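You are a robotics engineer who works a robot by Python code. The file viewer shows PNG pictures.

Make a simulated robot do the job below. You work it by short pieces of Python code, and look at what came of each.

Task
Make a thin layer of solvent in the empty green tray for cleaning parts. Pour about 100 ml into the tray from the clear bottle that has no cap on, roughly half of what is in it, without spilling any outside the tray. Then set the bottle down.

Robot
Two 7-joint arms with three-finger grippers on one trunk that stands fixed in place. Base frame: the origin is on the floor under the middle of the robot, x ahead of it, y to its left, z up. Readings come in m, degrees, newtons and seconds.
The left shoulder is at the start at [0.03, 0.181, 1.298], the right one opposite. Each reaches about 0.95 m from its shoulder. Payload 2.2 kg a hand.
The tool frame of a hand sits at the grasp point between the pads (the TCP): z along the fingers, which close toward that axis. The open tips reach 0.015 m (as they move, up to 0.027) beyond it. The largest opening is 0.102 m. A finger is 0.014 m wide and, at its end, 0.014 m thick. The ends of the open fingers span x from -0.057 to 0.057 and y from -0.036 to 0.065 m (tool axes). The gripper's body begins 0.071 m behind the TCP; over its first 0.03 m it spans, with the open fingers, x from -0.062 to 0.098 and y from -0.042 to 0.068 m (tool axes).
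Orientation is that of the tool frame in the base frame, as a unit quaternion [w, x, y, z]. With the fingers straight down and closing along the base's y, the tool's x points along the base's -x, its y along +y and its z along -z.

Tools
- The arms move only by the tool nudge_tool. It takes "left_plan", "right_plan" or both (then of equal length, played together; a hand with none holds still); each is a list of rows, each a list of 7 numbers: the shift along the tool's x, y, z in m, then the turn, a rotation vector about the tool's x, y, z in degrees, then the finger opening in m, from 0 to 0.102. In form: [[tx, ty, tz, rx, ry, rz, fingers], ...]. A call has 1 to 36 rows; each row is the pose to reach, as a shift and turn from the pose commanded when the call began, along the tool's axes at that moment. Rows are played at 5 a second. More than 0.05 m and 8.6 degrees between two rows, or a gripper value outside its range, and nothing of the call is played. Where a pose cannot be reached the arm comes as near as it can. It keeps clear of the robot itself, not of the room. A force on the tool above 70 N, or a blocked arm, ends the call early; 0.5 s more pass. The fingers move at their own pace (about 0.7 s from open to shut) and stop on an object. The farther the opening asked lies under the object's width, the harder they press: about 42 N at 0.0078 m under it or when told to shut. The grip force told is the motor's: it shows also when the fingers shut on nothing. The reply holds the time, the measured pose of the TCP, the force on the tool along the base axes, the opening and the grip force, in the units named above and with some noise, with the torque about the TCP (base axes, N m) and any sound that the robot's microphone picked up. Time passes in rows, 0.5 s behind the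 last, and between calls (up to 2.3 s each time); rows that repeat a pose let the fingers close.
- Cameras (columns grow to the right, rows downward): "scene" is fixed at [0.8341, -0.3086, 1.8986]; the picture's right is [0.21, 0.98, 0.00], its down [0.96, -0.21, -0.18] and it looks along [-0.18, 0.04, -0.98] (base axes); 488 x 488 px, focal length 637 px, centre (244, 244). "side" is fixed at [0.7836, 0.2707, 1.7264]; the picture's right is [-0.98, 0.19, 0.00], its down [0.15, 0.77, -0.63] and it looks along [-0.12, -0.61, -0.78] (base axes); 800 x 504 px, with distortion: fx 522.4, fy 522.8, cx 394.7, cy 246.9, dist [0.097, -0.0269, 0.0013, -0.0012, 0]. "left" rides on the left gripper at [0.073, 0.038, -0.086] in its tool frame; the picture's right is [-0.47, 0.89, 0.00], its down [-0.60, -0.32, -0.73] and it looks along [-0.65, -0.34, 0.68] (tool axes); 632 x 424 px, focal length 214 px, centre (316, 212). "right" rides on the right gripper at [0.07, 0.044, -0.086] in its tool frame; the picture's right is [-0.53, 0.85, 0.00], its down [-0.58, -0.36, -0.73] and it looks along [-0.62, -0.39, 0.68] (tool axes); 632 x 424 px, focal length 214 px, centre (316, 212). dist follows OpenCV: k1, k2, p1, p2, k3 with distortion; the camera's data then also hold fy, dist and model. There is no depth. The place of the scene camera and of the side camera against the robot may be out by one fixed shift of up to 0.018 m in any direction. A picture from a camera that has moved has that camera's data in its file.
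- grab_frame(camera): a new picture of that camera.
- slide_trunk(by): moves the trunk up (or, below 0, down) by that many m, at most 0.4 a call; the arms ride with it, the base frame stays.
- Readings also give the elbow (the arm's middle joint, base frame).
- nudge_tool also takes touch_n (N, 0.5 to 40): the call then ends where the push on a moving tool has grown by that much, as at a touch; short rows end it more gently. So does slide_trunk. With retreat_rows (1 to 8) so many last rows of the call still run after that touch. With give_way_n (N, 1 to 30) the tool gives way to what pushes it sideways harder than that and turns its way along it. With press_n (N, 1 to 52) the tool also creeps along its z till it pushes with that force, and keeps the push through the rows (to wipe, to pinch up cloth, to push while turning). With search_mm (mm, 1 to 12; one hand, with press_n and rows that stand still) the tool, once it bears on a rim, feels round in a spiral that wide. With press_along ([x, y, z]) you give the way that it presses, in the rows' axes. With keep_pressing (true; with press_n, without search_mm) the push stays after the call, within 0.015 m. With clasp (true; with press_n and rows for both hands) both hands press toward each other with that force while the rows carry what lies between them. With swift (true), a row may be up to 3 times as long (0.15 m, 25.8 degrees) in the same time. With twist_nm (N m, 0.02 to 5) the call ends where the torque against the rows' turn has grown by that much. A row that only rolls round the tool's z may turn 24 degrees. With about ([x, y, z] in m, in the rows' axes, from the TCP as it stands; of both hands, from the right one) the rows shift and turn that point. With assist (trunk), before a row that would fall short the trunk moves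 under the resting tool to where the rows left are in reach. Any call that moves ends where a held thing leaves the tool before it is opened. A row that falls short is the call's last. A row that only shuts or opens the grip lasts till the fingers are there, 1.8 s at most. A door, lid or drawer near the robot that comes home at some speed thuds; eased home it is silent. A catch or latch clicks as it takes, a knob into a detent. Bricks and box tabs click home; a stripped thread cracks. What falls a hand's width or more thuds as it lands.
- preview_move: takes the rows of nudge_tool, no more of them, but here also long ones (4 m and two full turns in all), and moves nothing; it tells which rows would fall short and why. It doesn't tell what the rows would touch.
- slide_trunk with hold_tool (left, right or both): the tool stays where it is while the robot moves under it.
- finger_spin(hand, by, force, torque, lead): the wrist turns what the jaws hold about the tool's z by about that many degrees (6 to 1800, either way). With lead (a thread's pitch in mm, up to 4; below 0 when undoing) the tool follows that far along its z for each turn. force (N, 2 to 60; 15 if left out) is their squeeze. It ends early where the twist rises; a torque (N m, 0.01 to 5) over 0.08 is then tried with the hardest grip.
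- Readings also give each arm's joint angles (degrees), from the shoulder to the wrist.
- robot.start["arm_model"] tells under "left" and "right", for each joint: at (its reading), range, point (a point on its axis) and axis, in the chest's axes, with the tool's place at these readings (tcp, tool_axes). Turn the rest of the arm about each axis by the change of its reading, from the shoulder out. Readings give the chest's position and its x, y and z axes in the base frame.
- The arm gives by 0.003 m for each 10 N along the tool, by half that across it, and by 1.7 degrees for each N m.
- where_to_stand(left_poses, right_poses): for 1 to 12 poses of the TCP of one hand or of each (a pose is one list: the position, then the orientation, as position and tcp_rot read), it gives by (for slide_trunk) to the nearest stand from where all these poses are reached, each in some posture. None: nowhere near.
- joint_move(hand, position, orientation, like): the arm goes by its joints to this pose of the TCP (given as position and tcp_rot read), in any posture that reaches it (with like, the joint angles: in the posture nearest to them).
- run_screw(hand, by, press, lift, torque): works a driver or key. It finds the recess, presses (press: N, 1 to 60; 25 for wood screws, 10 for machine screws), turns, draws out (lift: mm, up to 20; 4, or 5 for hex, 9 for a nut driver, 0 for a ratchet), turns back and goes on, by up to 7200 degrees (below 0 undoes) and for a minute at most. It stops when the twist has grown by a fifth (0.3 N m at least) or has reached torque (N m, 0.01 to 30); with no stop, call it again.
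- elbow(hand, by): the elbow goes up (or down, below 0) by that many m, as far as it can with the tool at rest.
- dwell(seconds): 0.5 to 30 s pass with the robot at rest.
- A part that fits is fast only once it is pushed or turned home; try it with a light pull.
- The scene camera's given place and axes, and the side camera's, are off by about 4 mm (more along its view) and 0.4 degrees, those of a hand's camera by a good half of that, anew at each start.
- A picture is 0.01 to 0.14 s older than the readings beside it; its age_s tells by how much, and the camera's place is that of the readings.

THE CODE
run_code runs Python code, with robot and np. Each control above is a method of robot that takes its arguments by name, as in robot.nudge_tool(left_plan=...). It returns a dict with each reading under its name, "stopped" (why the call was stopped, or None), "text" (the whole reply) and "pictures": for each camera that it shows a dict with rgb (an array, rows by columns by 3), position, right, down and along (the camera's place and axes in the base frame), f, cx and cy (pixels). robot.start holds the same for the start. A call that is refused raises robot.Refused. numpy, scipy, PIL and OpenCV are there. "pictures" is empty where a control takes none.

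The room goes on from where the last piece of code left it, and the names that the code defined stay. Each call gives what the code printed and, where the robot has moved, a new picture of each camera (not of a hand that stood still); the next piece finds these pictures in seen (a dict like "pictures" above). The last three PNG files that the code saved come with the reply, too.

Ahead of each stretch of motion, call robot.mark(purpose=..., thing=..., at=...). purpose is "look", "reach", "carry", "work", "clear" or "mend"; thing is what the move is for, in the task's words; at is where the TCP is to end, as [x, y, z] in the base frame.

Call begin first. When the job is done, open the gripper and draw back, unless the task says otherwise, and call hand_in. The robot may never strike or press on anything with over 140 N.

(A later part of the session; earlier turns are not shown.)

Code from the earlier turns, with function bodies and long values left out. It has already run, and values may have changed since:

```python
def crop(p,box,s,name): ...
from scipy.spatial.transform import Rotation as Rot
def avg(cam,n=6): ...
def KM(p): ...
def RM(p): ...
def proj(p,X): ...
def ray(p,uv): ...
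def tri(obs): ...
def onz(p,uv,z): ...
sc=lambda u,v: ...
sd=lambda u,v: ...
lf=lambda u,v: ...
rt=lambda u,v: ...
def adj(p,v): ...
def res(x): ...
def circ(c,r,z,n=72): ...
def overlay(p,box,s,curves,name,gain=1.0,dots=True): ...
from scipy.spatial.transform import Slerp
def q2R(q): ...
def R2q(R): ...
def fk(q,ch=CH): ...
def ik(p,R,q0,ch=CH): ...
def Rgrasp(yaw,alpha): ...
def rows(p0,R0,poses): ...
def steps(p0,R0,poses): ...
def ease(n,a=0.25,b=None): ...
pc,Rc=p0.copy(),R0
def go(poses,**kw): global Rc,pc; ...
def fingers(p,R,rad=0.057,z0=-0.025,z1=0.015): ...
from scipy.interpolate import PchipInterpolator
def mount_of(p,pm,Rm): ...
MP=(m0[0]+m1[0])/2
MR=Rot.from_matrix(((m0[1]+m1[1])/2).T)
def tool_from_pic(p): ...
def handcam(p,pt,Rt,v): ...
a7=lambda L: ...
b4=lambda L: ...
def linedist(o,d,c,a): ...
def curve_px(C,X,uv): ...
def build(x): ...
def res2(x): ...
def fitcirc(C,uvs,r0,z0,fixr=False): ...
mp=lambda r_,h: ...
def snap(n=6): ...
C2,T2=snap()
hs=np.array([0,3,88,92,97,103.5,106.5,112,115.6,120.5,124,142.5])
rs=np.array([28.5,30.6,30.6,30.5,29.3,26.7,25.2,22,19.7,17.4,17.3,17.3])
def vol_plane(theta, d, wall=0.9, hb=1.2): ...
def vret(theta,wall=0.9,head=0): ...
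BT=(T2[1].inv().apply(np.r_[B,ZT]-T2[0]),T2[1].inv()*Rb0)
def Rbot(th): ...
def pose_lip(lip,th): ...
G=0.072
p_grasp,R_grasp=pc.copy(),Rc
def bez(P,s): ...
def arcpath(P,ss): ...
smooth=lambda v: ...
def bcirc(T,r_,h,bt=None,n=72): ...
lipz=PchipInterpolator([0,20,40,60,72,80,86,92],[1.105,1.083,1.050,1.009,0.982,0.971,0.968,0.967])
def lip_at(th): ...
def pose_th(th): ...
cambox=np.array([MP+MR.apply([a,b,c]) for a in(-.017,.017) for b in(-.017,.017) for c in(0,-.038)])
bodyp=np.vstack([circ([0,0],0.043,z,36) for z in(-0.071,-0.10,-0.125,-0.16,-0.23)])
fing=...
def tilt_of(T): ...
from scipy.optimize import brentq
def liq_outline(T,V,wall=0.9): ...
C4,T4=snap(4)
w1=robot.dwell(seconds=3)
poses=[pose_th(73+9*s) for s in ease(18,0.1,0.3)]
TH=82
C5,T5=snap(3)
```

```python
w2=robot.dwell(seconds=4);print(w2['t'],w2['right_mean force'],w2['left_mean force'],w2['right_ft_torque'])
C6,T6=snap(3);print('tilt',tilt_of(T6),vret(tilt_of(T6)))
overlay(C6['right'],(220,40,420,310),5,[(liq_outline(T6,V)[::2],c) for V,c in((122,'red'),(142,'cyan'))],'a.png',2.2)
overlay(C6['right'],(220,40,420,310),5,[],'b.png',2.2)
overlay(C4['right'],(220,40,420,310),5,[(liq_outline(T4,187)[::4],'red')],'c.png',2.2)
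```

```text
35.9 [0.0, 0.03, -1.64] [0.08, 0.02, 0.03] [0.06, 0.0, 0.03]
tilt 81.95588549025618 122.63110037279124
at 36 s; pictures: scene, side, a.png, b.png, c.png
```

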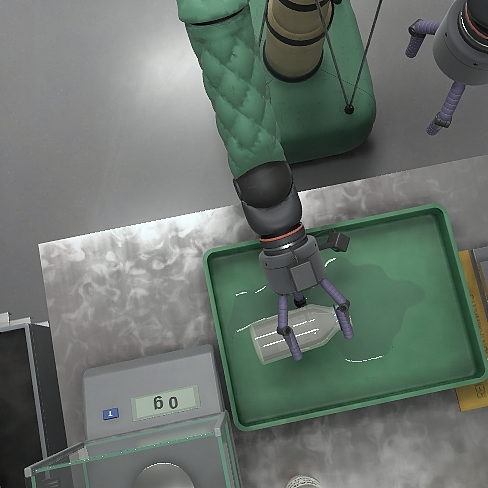

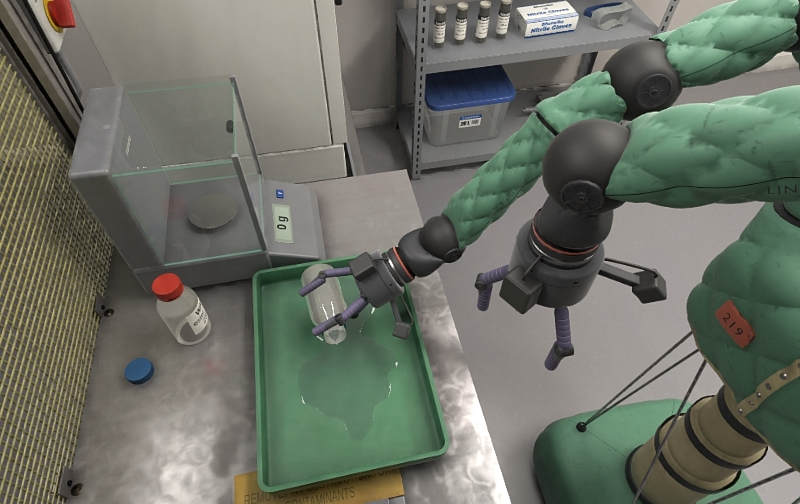

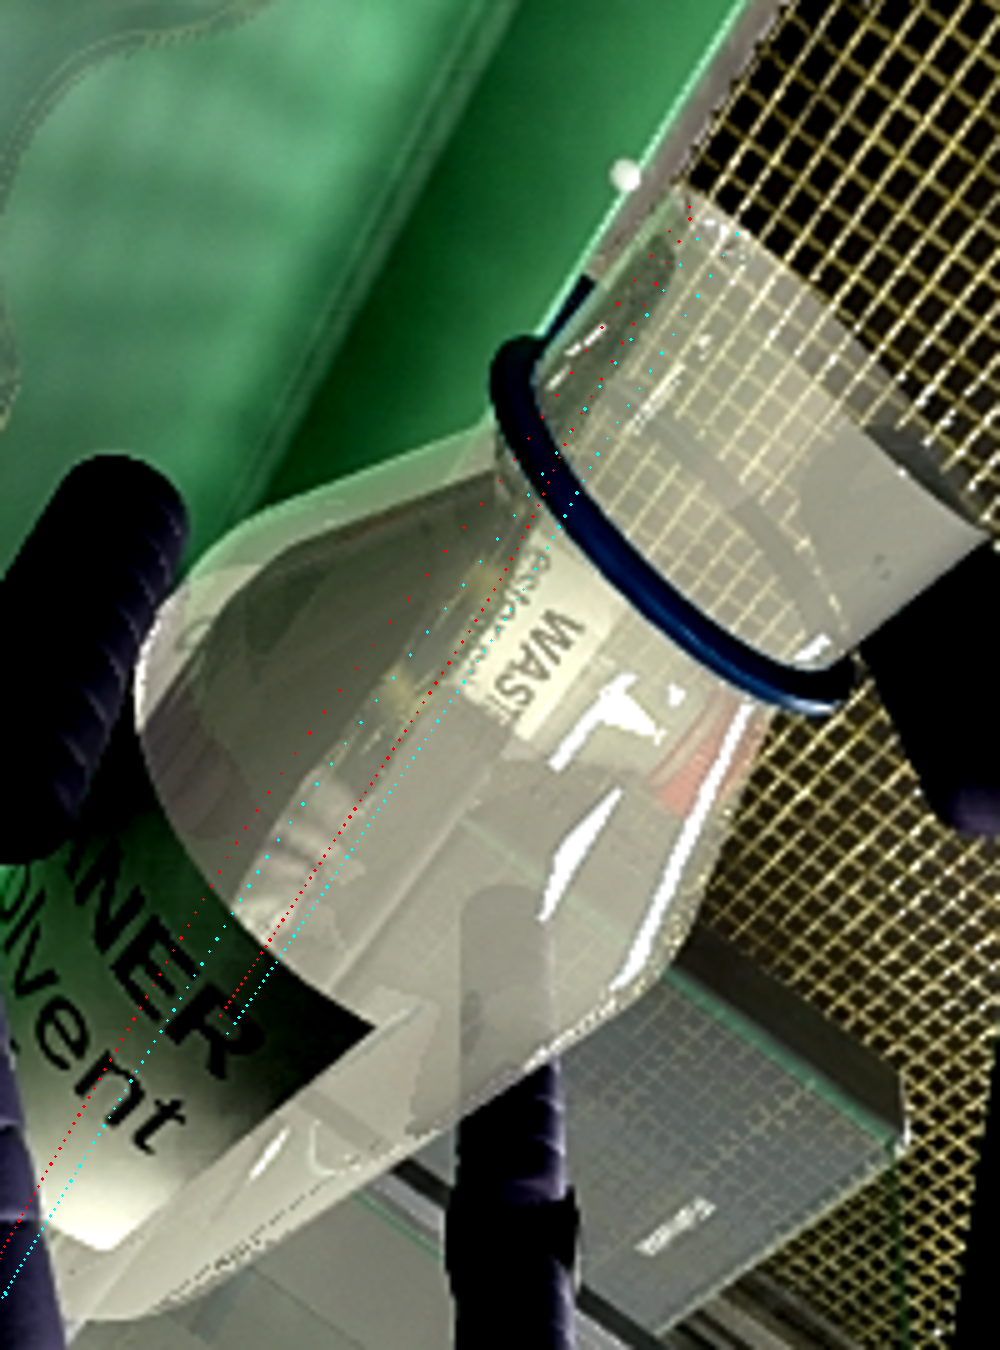

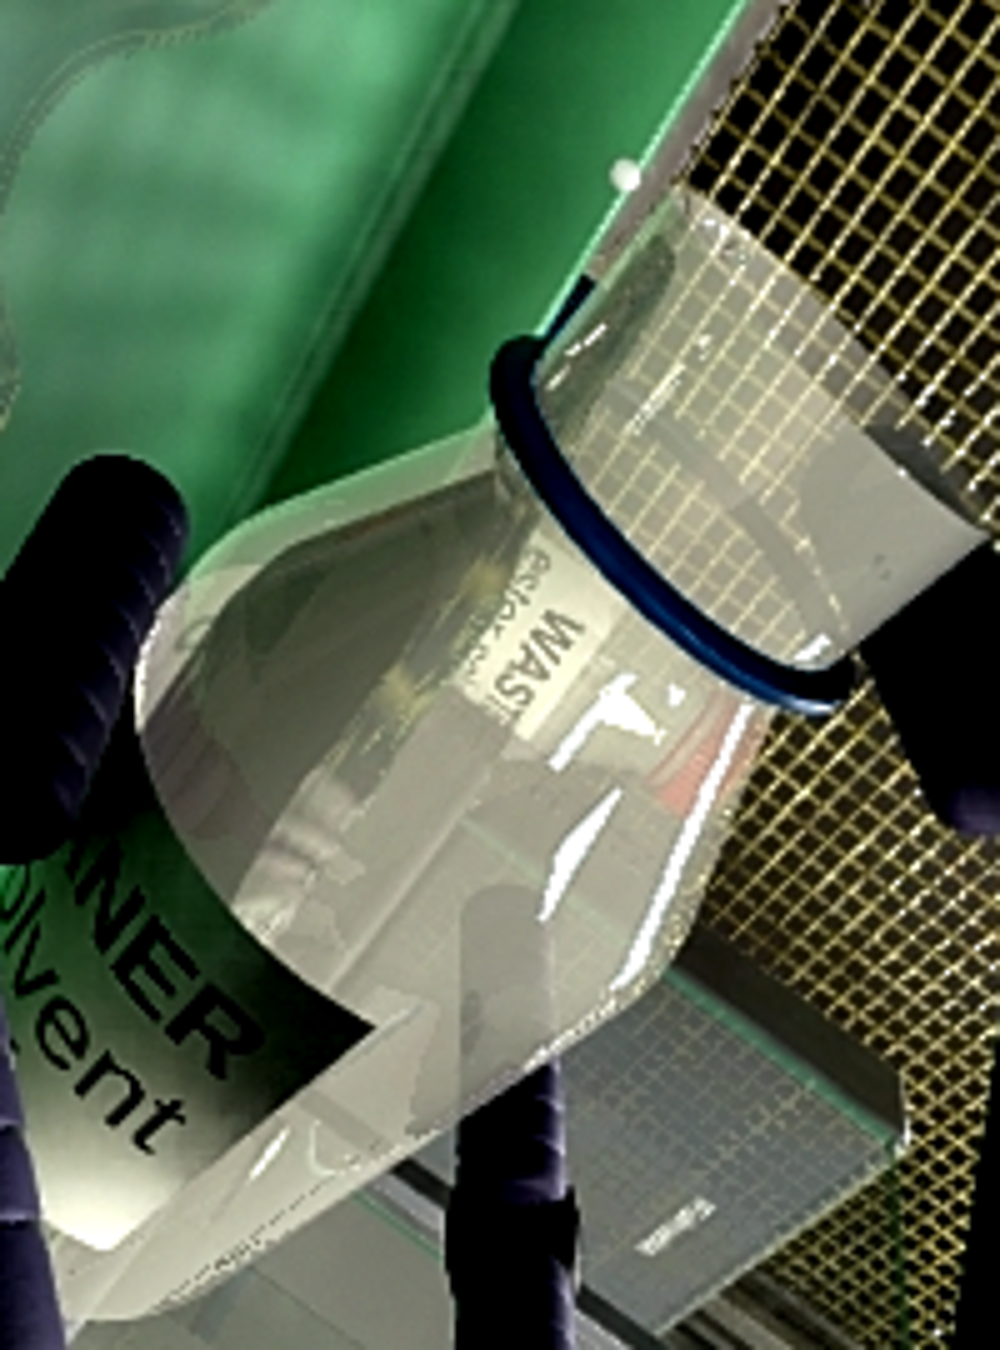

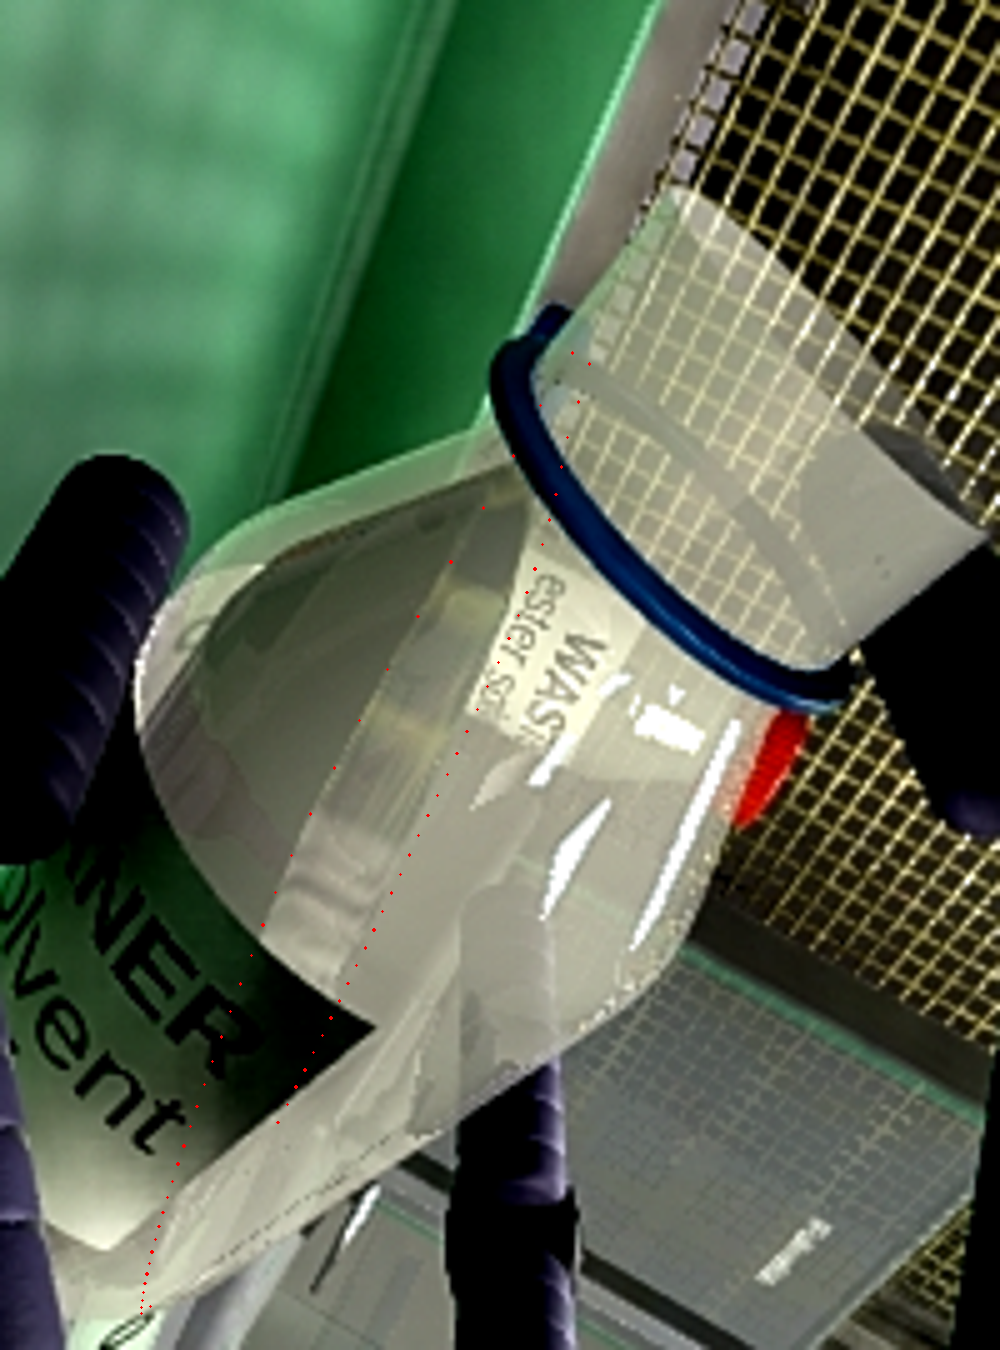

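```python
poses=[pose_th(82+4.8*s) for s in ease(12,0.15,0.3)];TH=86.8
r=go(poses)
w3=robot.dwell(seconds=2);w4=robot.dwell(seconds=3);print(w3['right_mean force'],w4['t'],w4['right_mean force'],w4['left_mean force'])
C7,T7=snap(3);print('tilt',tilt_of(T7),vret(tilt_of(T7)),vret(tilt_of(T7),head=2))
overlay(C7['right'],(220,40,420,310),5,[(liq_outline(T7,V)[::2],c) for V,c in((77,'red'),(97,'cyan'))],'a.png',2.2)
overlay(C7['right'],(220,40,420,310),5,[],'b.png',2.2)
```

```text
stopped: None | err mm [-0.7  1.6  2.2] deg [0.18 0.05 0.22]
t: 38.7
right_position: [0.8057, -0.2013, 0.9901]
right_tcp_rot: [0.517, 0.119, 0.834, 0.149]
right_wrist_force: [0.8, -0.2, -0.9]
right_ft_torque: [0.06, -0.01, -0.01]
right_opening: 0.0749
right_grasp_force: 23.5
right_joint angles: [11.7, 46.6, 66.9, 17.7, 148.4, 17.5, -152.1]
right_elbow: [0.3183, -0.2468, 1.2956]
right joints allow a turn about the tool's z of: [340.0, -30.0]
trunk travel left (down, up): [-0.382, 0.158]
chest position: [0.0045, -0.0012, 1.2962]
chest axes: [[1.0, 0.0, -0.004], [0.0, 1.0, 0.0008], [0.004, -0.0008, 1.0]]
[0.21, -0.01, -1.15] 43.7 [-0.12, 0.06, -1.38] [-0.06, 0.11, 0.09]
tilt 86.59708461871135 77.71926246762 90.74385554587148
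at 44 s; pictures: scene, right, side, a.png, b.png
```

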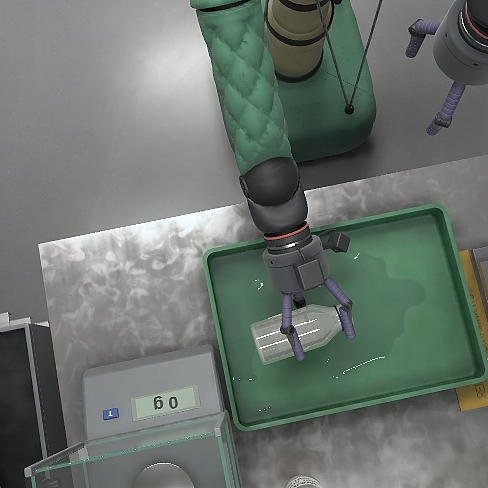

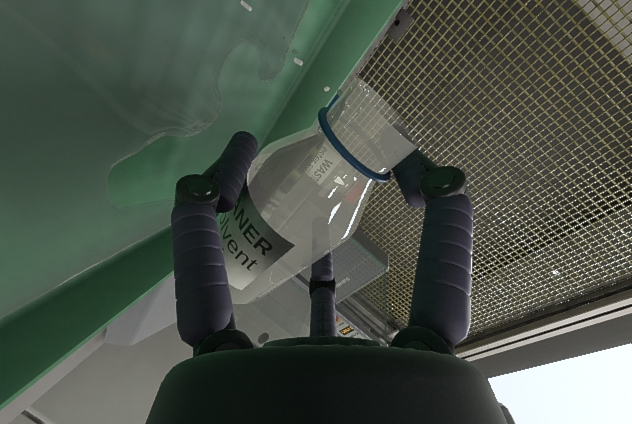

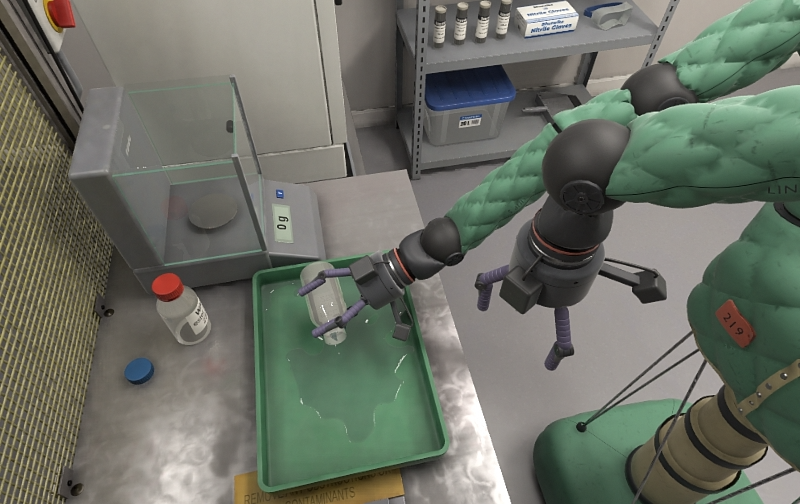

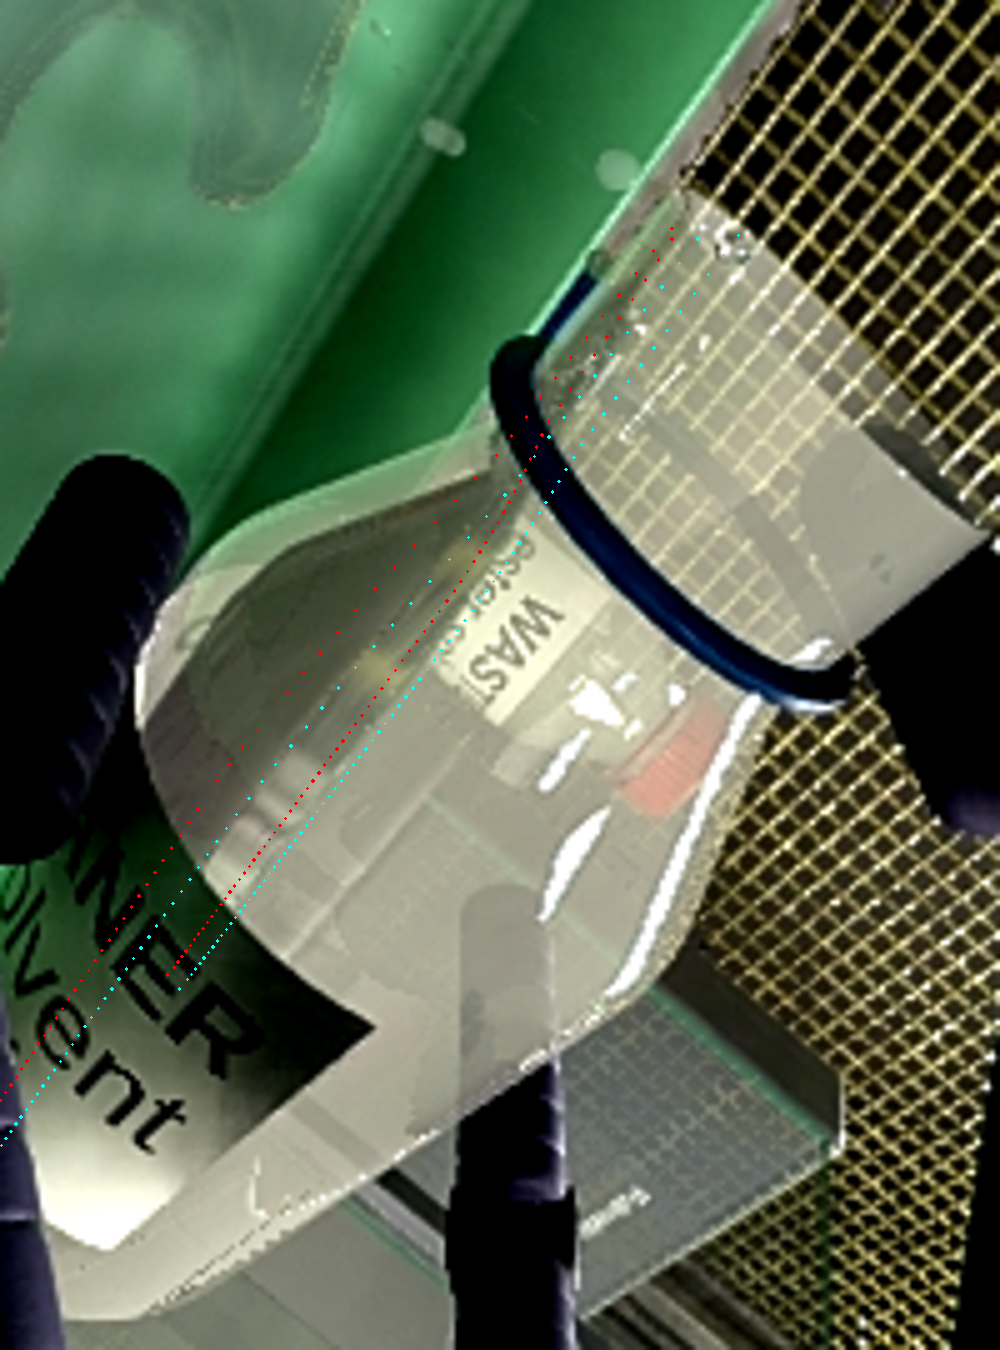

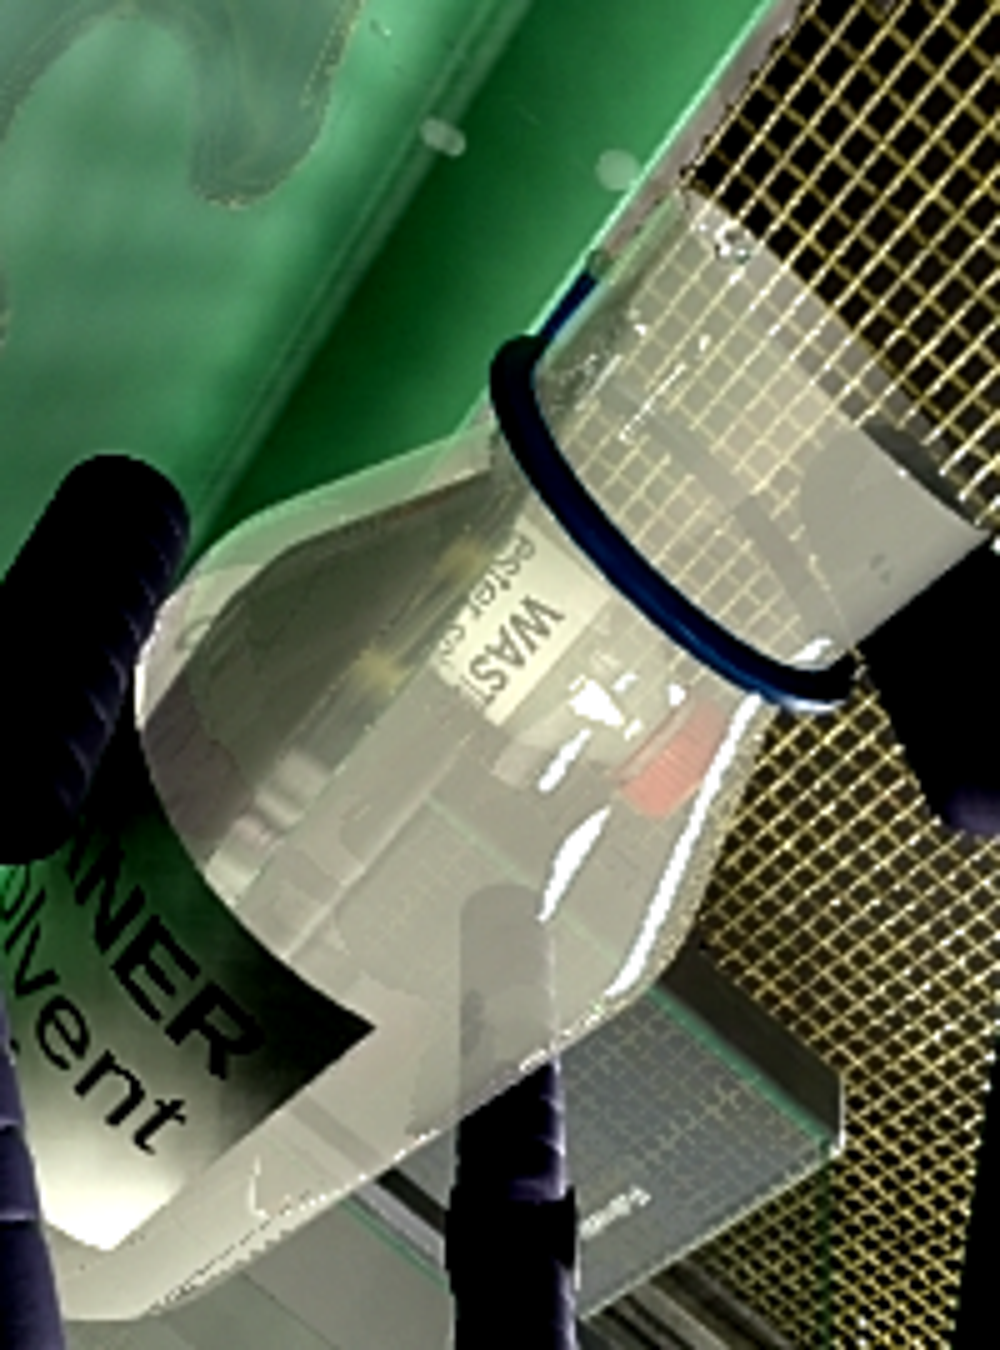

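```python
poses=[pose_th(t) for t in (87.0,87.25,87.4)]
back=[pose_th(87.4*(1-s)) for s in ease(22,0.4,0.4)]
pv=robot.preview_move(right_plan=rows(pc,Rc,poses+back))['text'];print(pv,steps(pc,Rc,poses+back))
assert 'every row is in reach' in pv
r=go(poses)
w5=robot.dwell(seconds=2.5);print(w5['right_mean force'],tilt_of((0,q2R(w5['right_tcp_rot']))))
robot.mark(purpose='work',thing='turn the clear bottle upright to end the pour',at=[float(v) for v in back[-1][0]])
r=go(back)
w6=robot.dwell(seconds=2);print(w6['right_mean force'])
C8,T8=snap(4)
overlay(C8['right'],(200,70,430,320),5,[(bcirc(T8,0.0297,h),c) for h,c in((0.0688,'lime'),(0.0327,'red'))],'a.png',1.8)
overlay(C8['right'],(200,150,360,320),7,[],'b.png',2.2)
overlay(C8['side'],(285,235,375,335),10,[(bcirc(T8,0.0297,h),c) for h,c in((0.0327,'red'),)],'c.png',1.8)
```

```text
every row is in reach (np.float64(0.007620031473826069), np.float64(5.59544667652175))
stopped: None | err mm [-0.9  1.7  1.7] deg [ 0.02 -0.02  0.28]
t: 47.2
right_position: [0.8054, -0.201, 0.99]
right_tcp_rot: [0.519, 0.115, 0.835, 0.144]
right_wrist_force: [-0.4, 0.0, -1.1]
right_ft_torque: [0.04, 0.03, -0.02]
right_opening: 0.0749
right_grasp_force: 21.7
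right_joint angles: [11.5, 46.4, 67.6, 16.8, 149.2, 17.2, -153.4]
right_elbow: [0.3119, -0.2432, 1.2965]
right joints allow a turn about the tool's z of: [340.0, -30.0]
trunk travel left (down, up): [-0.382, 0.158]
chest position: [0.0058, -0.0003, 1.2968]
chest axes: [[1.0, 0.0, -0.004], [0.0, 1.0, 0.0008], [0.004, -0.0008, 1.0]]
[0.04, 0.0, -1.28] 87.39282158902738
stopped: None | err mm [-0.7  0.4  1.2] deg [-0.25 -0.16  0.23]
t: 54.4
right_position: [0.8024, -0.2269, 1.0536]
right_tcp_rot: [0.235, 0.449, 0.545, 0.668]
right_wrist_force: [0.5, 0.7, -1.3]
right_ft_torque: [-0.04, 0.02, 0.0]
right_opening: 0.0749
right_grasp_force: 22.6
right_joint angles: [22.3, 60.8, 29.9, 45.3, 112.4, 56.9, -46.7]
right_elbow: [0.3552, -0.326, 1.3018]
right joints allow a turn about the tool's z of: [220.0, -140.0]
trunk travel left (down, up): [-0.382, 0.158]
chest position: [0.006, -0.0008, 1.2968]
chest axes: [[1.0, 0.0, -0.0041], [0.0, 1.0, 0.0012], [0.0041, -0.0012, 1.0]]
[-0.05, -0.29, -1.12]
at 56 s; pictures: scene, right, side, a.png, b.png, c.png
```

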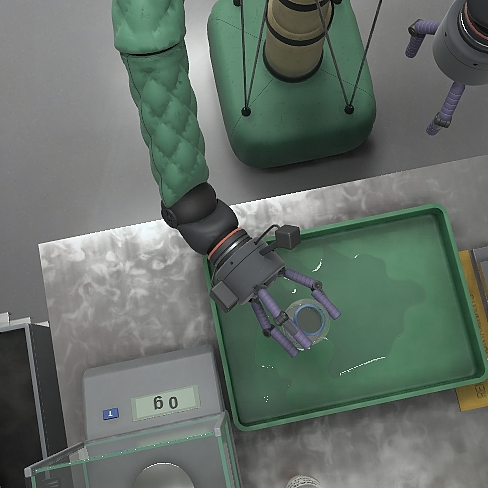

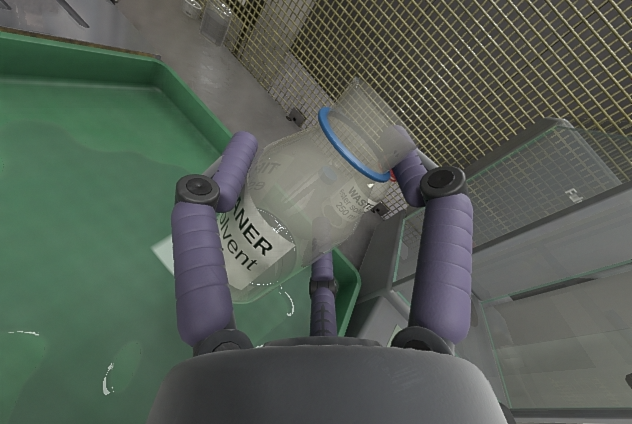

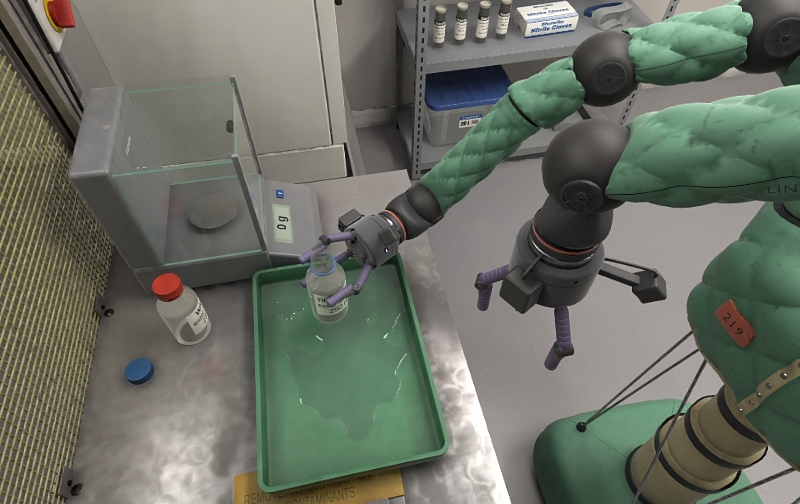

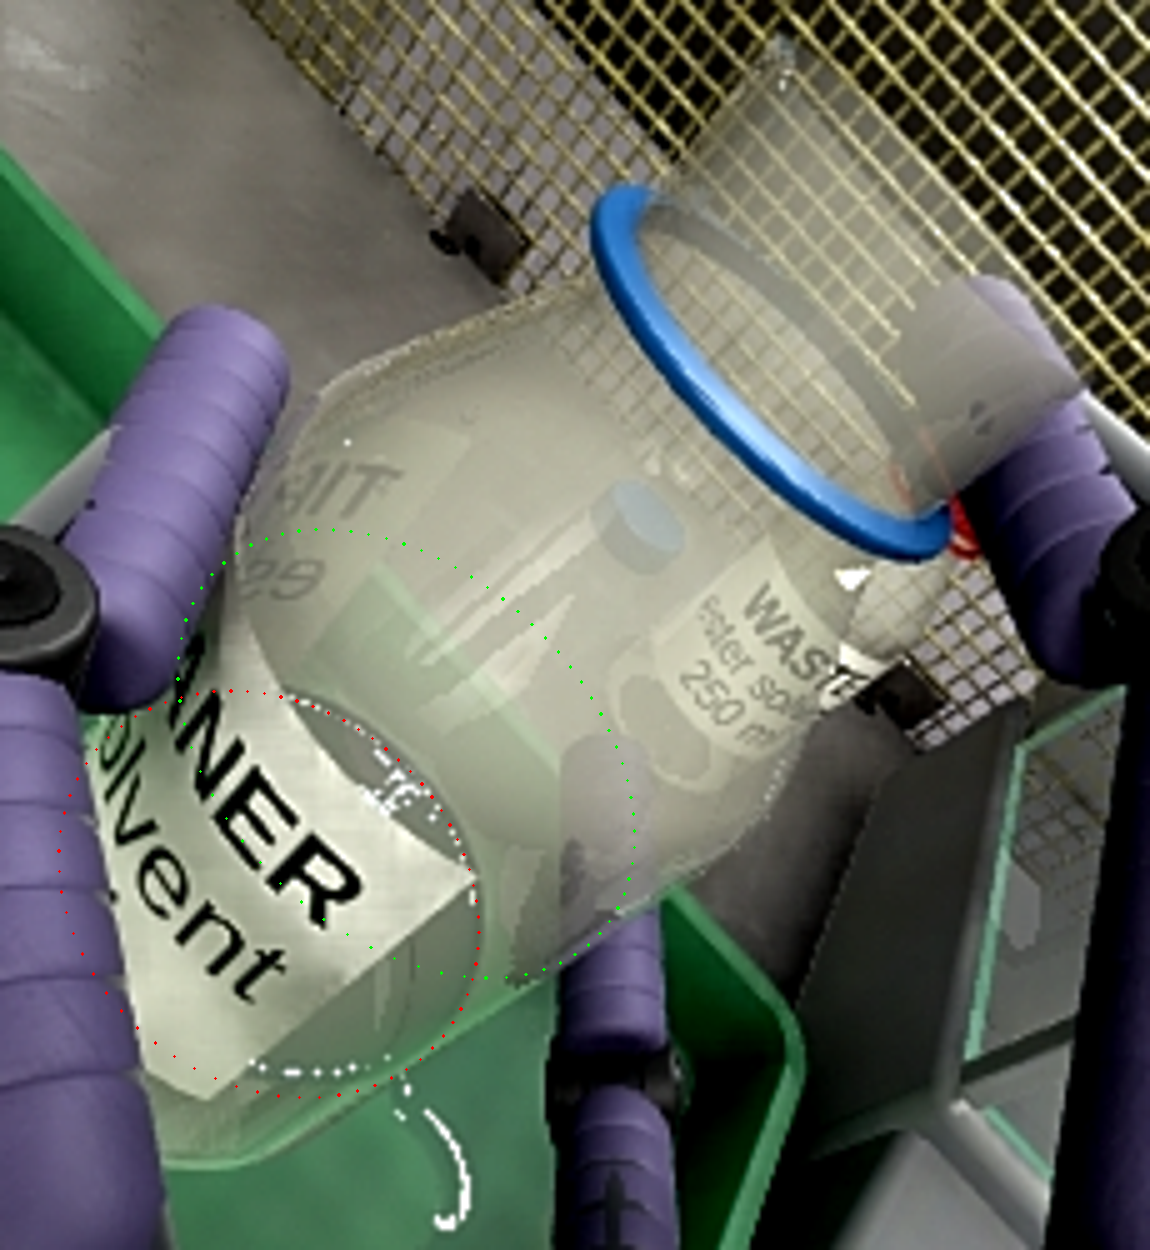

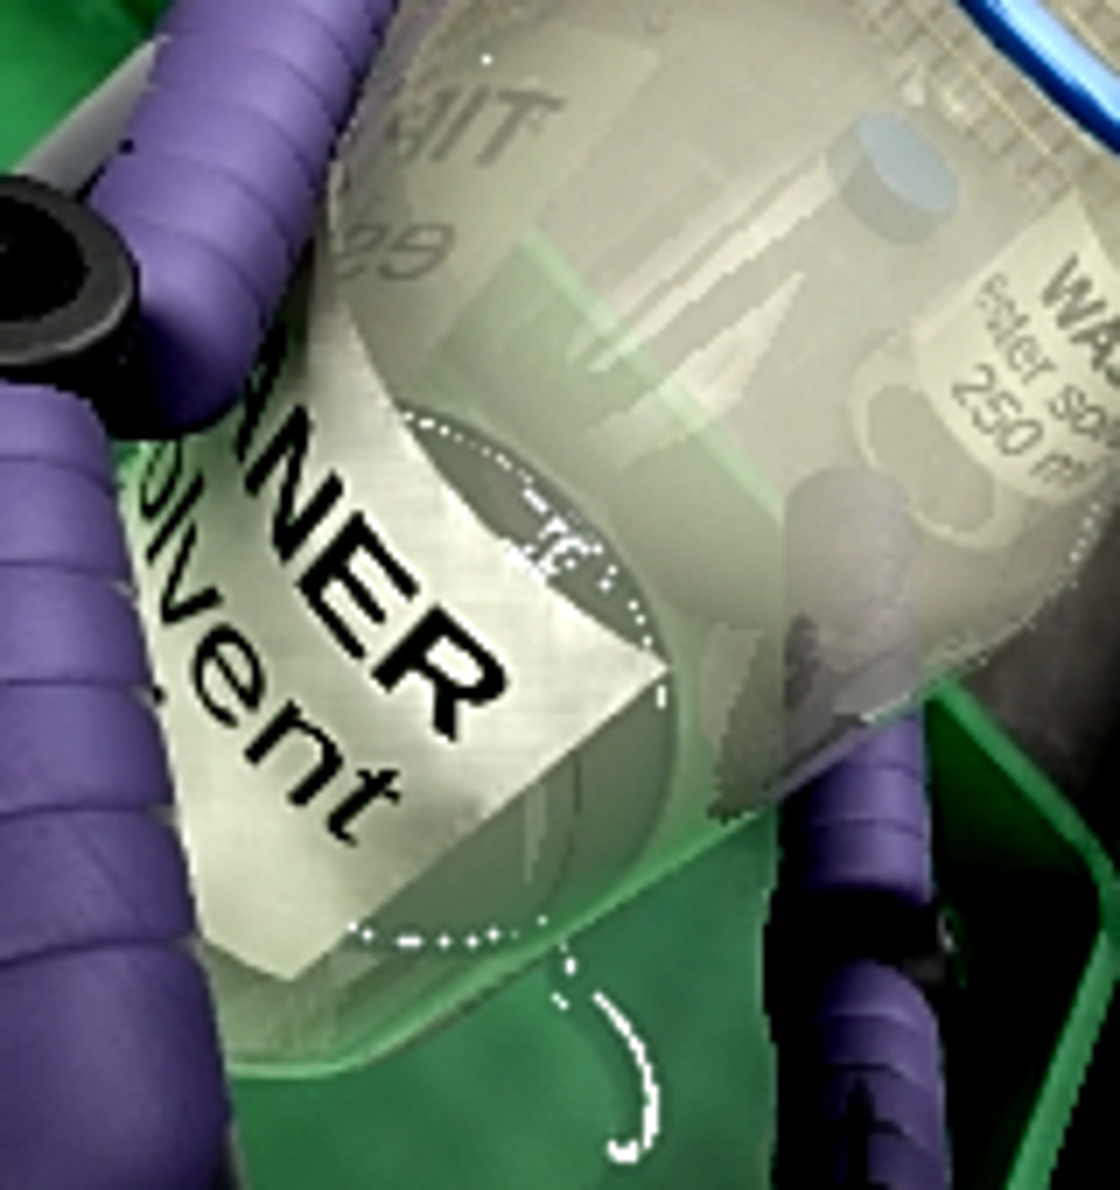

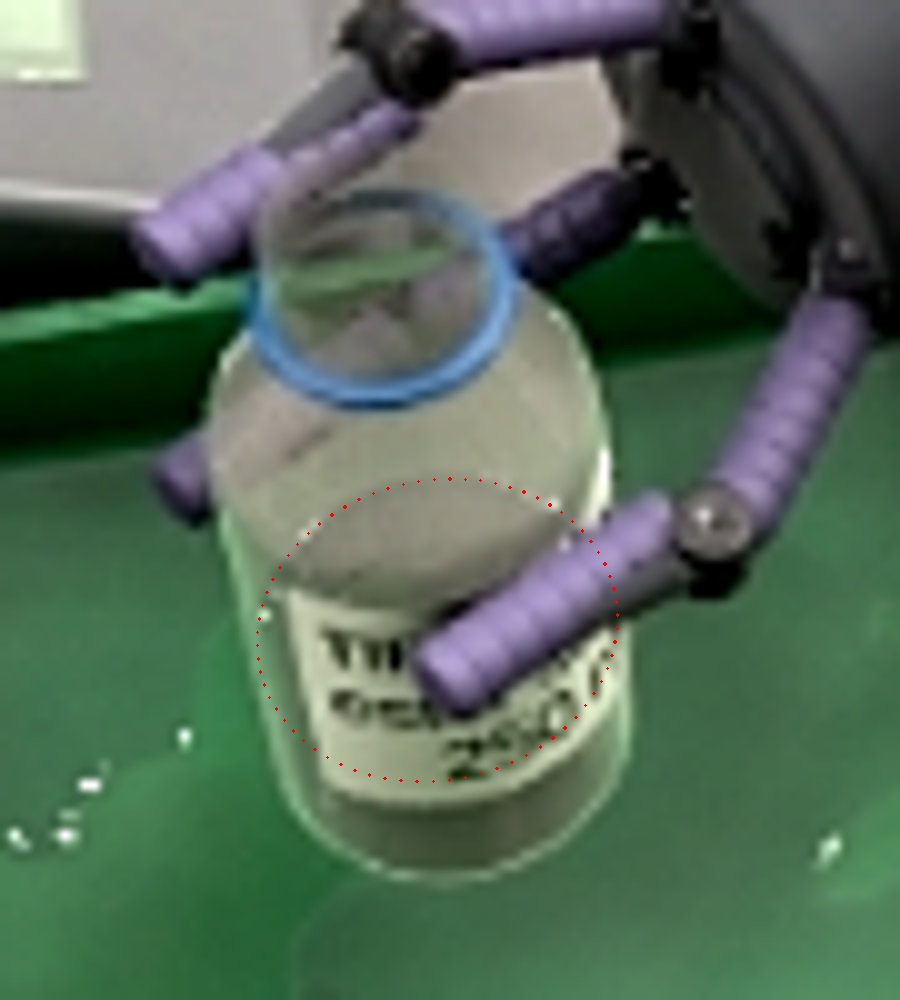

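```python
pe=p_grasp+[0,0,-0.0004]
ss=ease(26,0.3,0.65);X=arcpath([pc,pc+[-0.08,-0.2,0.02],pe+[0,0,0.10],pe],ss)
sl=Slerp([0,1],Rot.concatenate([Rc,R_grasp]))
poses=[(p,sl(smooth(s/0.95)),G) for p,s in zip(X,ss)]
print([tuple((p+R.apply(BT[0])).round(3).tolist()) for p,R,g in poses[-12:]],steps(pc,Rc,poses))
robot.mark(purpose='carry',thing='clear bottle that has no cap on',at=[float(v) for v in pe])
r=go(poses)
w7=robot.dwell(seconds=0.8);print(w7['right_mean force'])
```

```text
[(0.709, -0.439, 0.974), (0.703, -0.454, 0.97), (0.698, -0.466, 0.963), (0.694, -0.476, 0.953), (0.691, -0.482, 0.942), (0.69, -0.485, 0.932), (0.689, -0.487, 0.922), (0.688, -0.488, 0.914), (0.688, -0.489, 0.908), (0.688, -0.489, 0.903), (0.688, -0.489, 0.9), (0.688, -0.489, 0.899)] (np.float64(0.019987234075971493), np.float64(2.370663943110001))
stopped: None | err mm [-0.5  1.3  2.3] deg [0.14 0.01 0.13]
t: 61.9
right_position: [0.6914, -0.495, 0.9916]
right_tcp_rot: [0.376, 0.563, 0.428, 0.599]
right_wrist_force: [-0.7, 0.4, -1.5]
right_ft_torque: [-0.01, 0.01, 0.01]
right_opening: 0.0749
right_grasp_force: 22.5
right_joint angles: [44.1, 55.8, 35.4, 47.3, 122.2, 62.9, -55.3]
right_elbow: [0.2748, -0.4258, 1.2777]
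right joints allow a turn about the tool's z of: [230.0, -120.0]
trunk travel left (down, up): [-0.382, 0.158]
chest position: [0.0045, -0.0029, 1.2963]
chest axes: [[1.0, 0.0, -0.0036], [0.0, 1.0, 0.0019], [0.0036, -0.0019, 1.0]]
[-0.15, -0.18, -1.22]
at 63 s; pictures: scene, right, side
```

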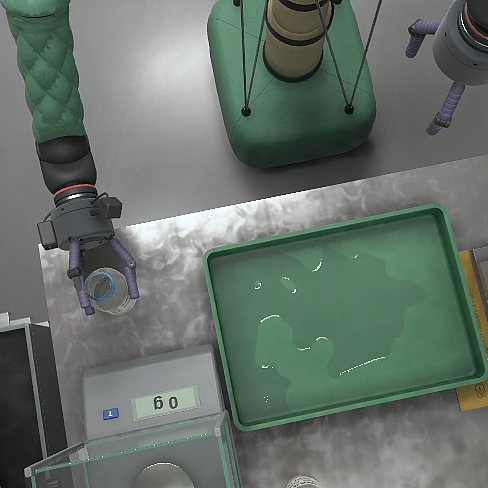

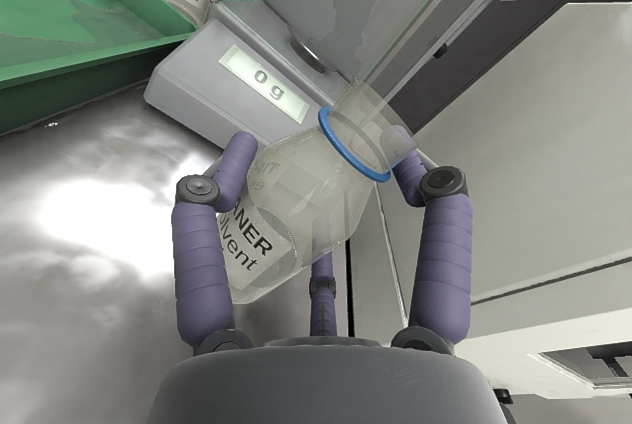

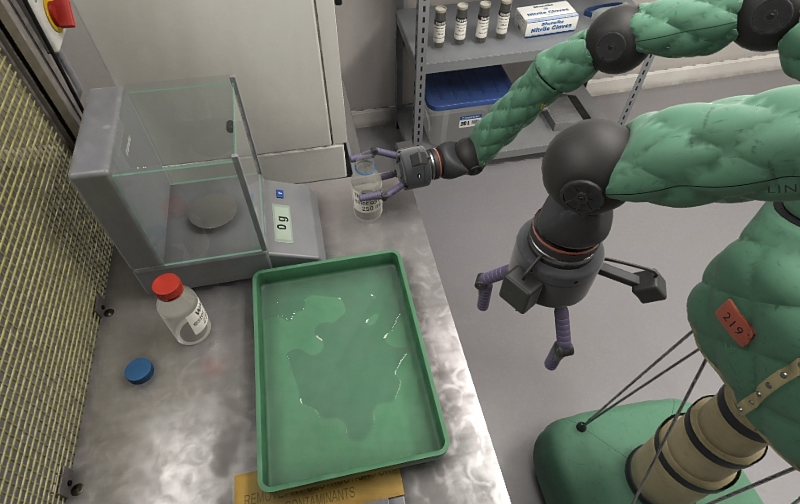

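```python
pa=pc.copy()
poses=[(pa+[0,0,-d],Rc,G) for d in (0.0007,0.0013,0.0018,0.0022)]
robot.mark(purpose='carry',thing='clear bottle that has no cap on',at=[float(v) for v in poses[-1][0]])
r=go(poses,touch_n=4)
w8=robot.dwell(seconds=0.6);print(w8['right_mean force'],w8['right_position'])
C9,T9=snap(4)
overlay(C9['right'],(0,40,200,200),6,[],'a.png',1.0);overlay(C2['right'],(0,40,200,200),6,[],'b.png',1.0)
```

```text
stopped: None | err mm [-1.4  2.3  3.8] deg [ 0.1  -0.06  0.17]
t: 63.6
right_position: [0.6905, -0.494, 0.9909]
right_tcp_rot: [0.376, 0.562, 0.428, 0.599]
right_wrist_force: [0.3, -0.3, 1.3]
right_ft_torque: [-0.03, 0.02, 0.02]
right_opening: 0.0749
right_grasp_force: 22.1
right_joint angles: [44.1, 56.2, 35.3, 47.0, 122.1, 63.0, -55.3]
right_elbow: [0.2756, -0.4261, 1.2749]
right joints allow a turn about the tool's z of: [230.0, -120.0]
trunk travel left (down, up): [-0.382, 0.158]
chest position: [0.0043, -0.0026, 1.2964]
chest axes: [[1.0, 0.0, -0.0034], [0.0, 1.0, 0.0017], [0.0034, -0.0017, 1.0]]
[0.39, -0.21, 2.25] [0.6904, -0.494, 0.9909]
at 64 s; pictures: scene, side, a.png, b.png
```

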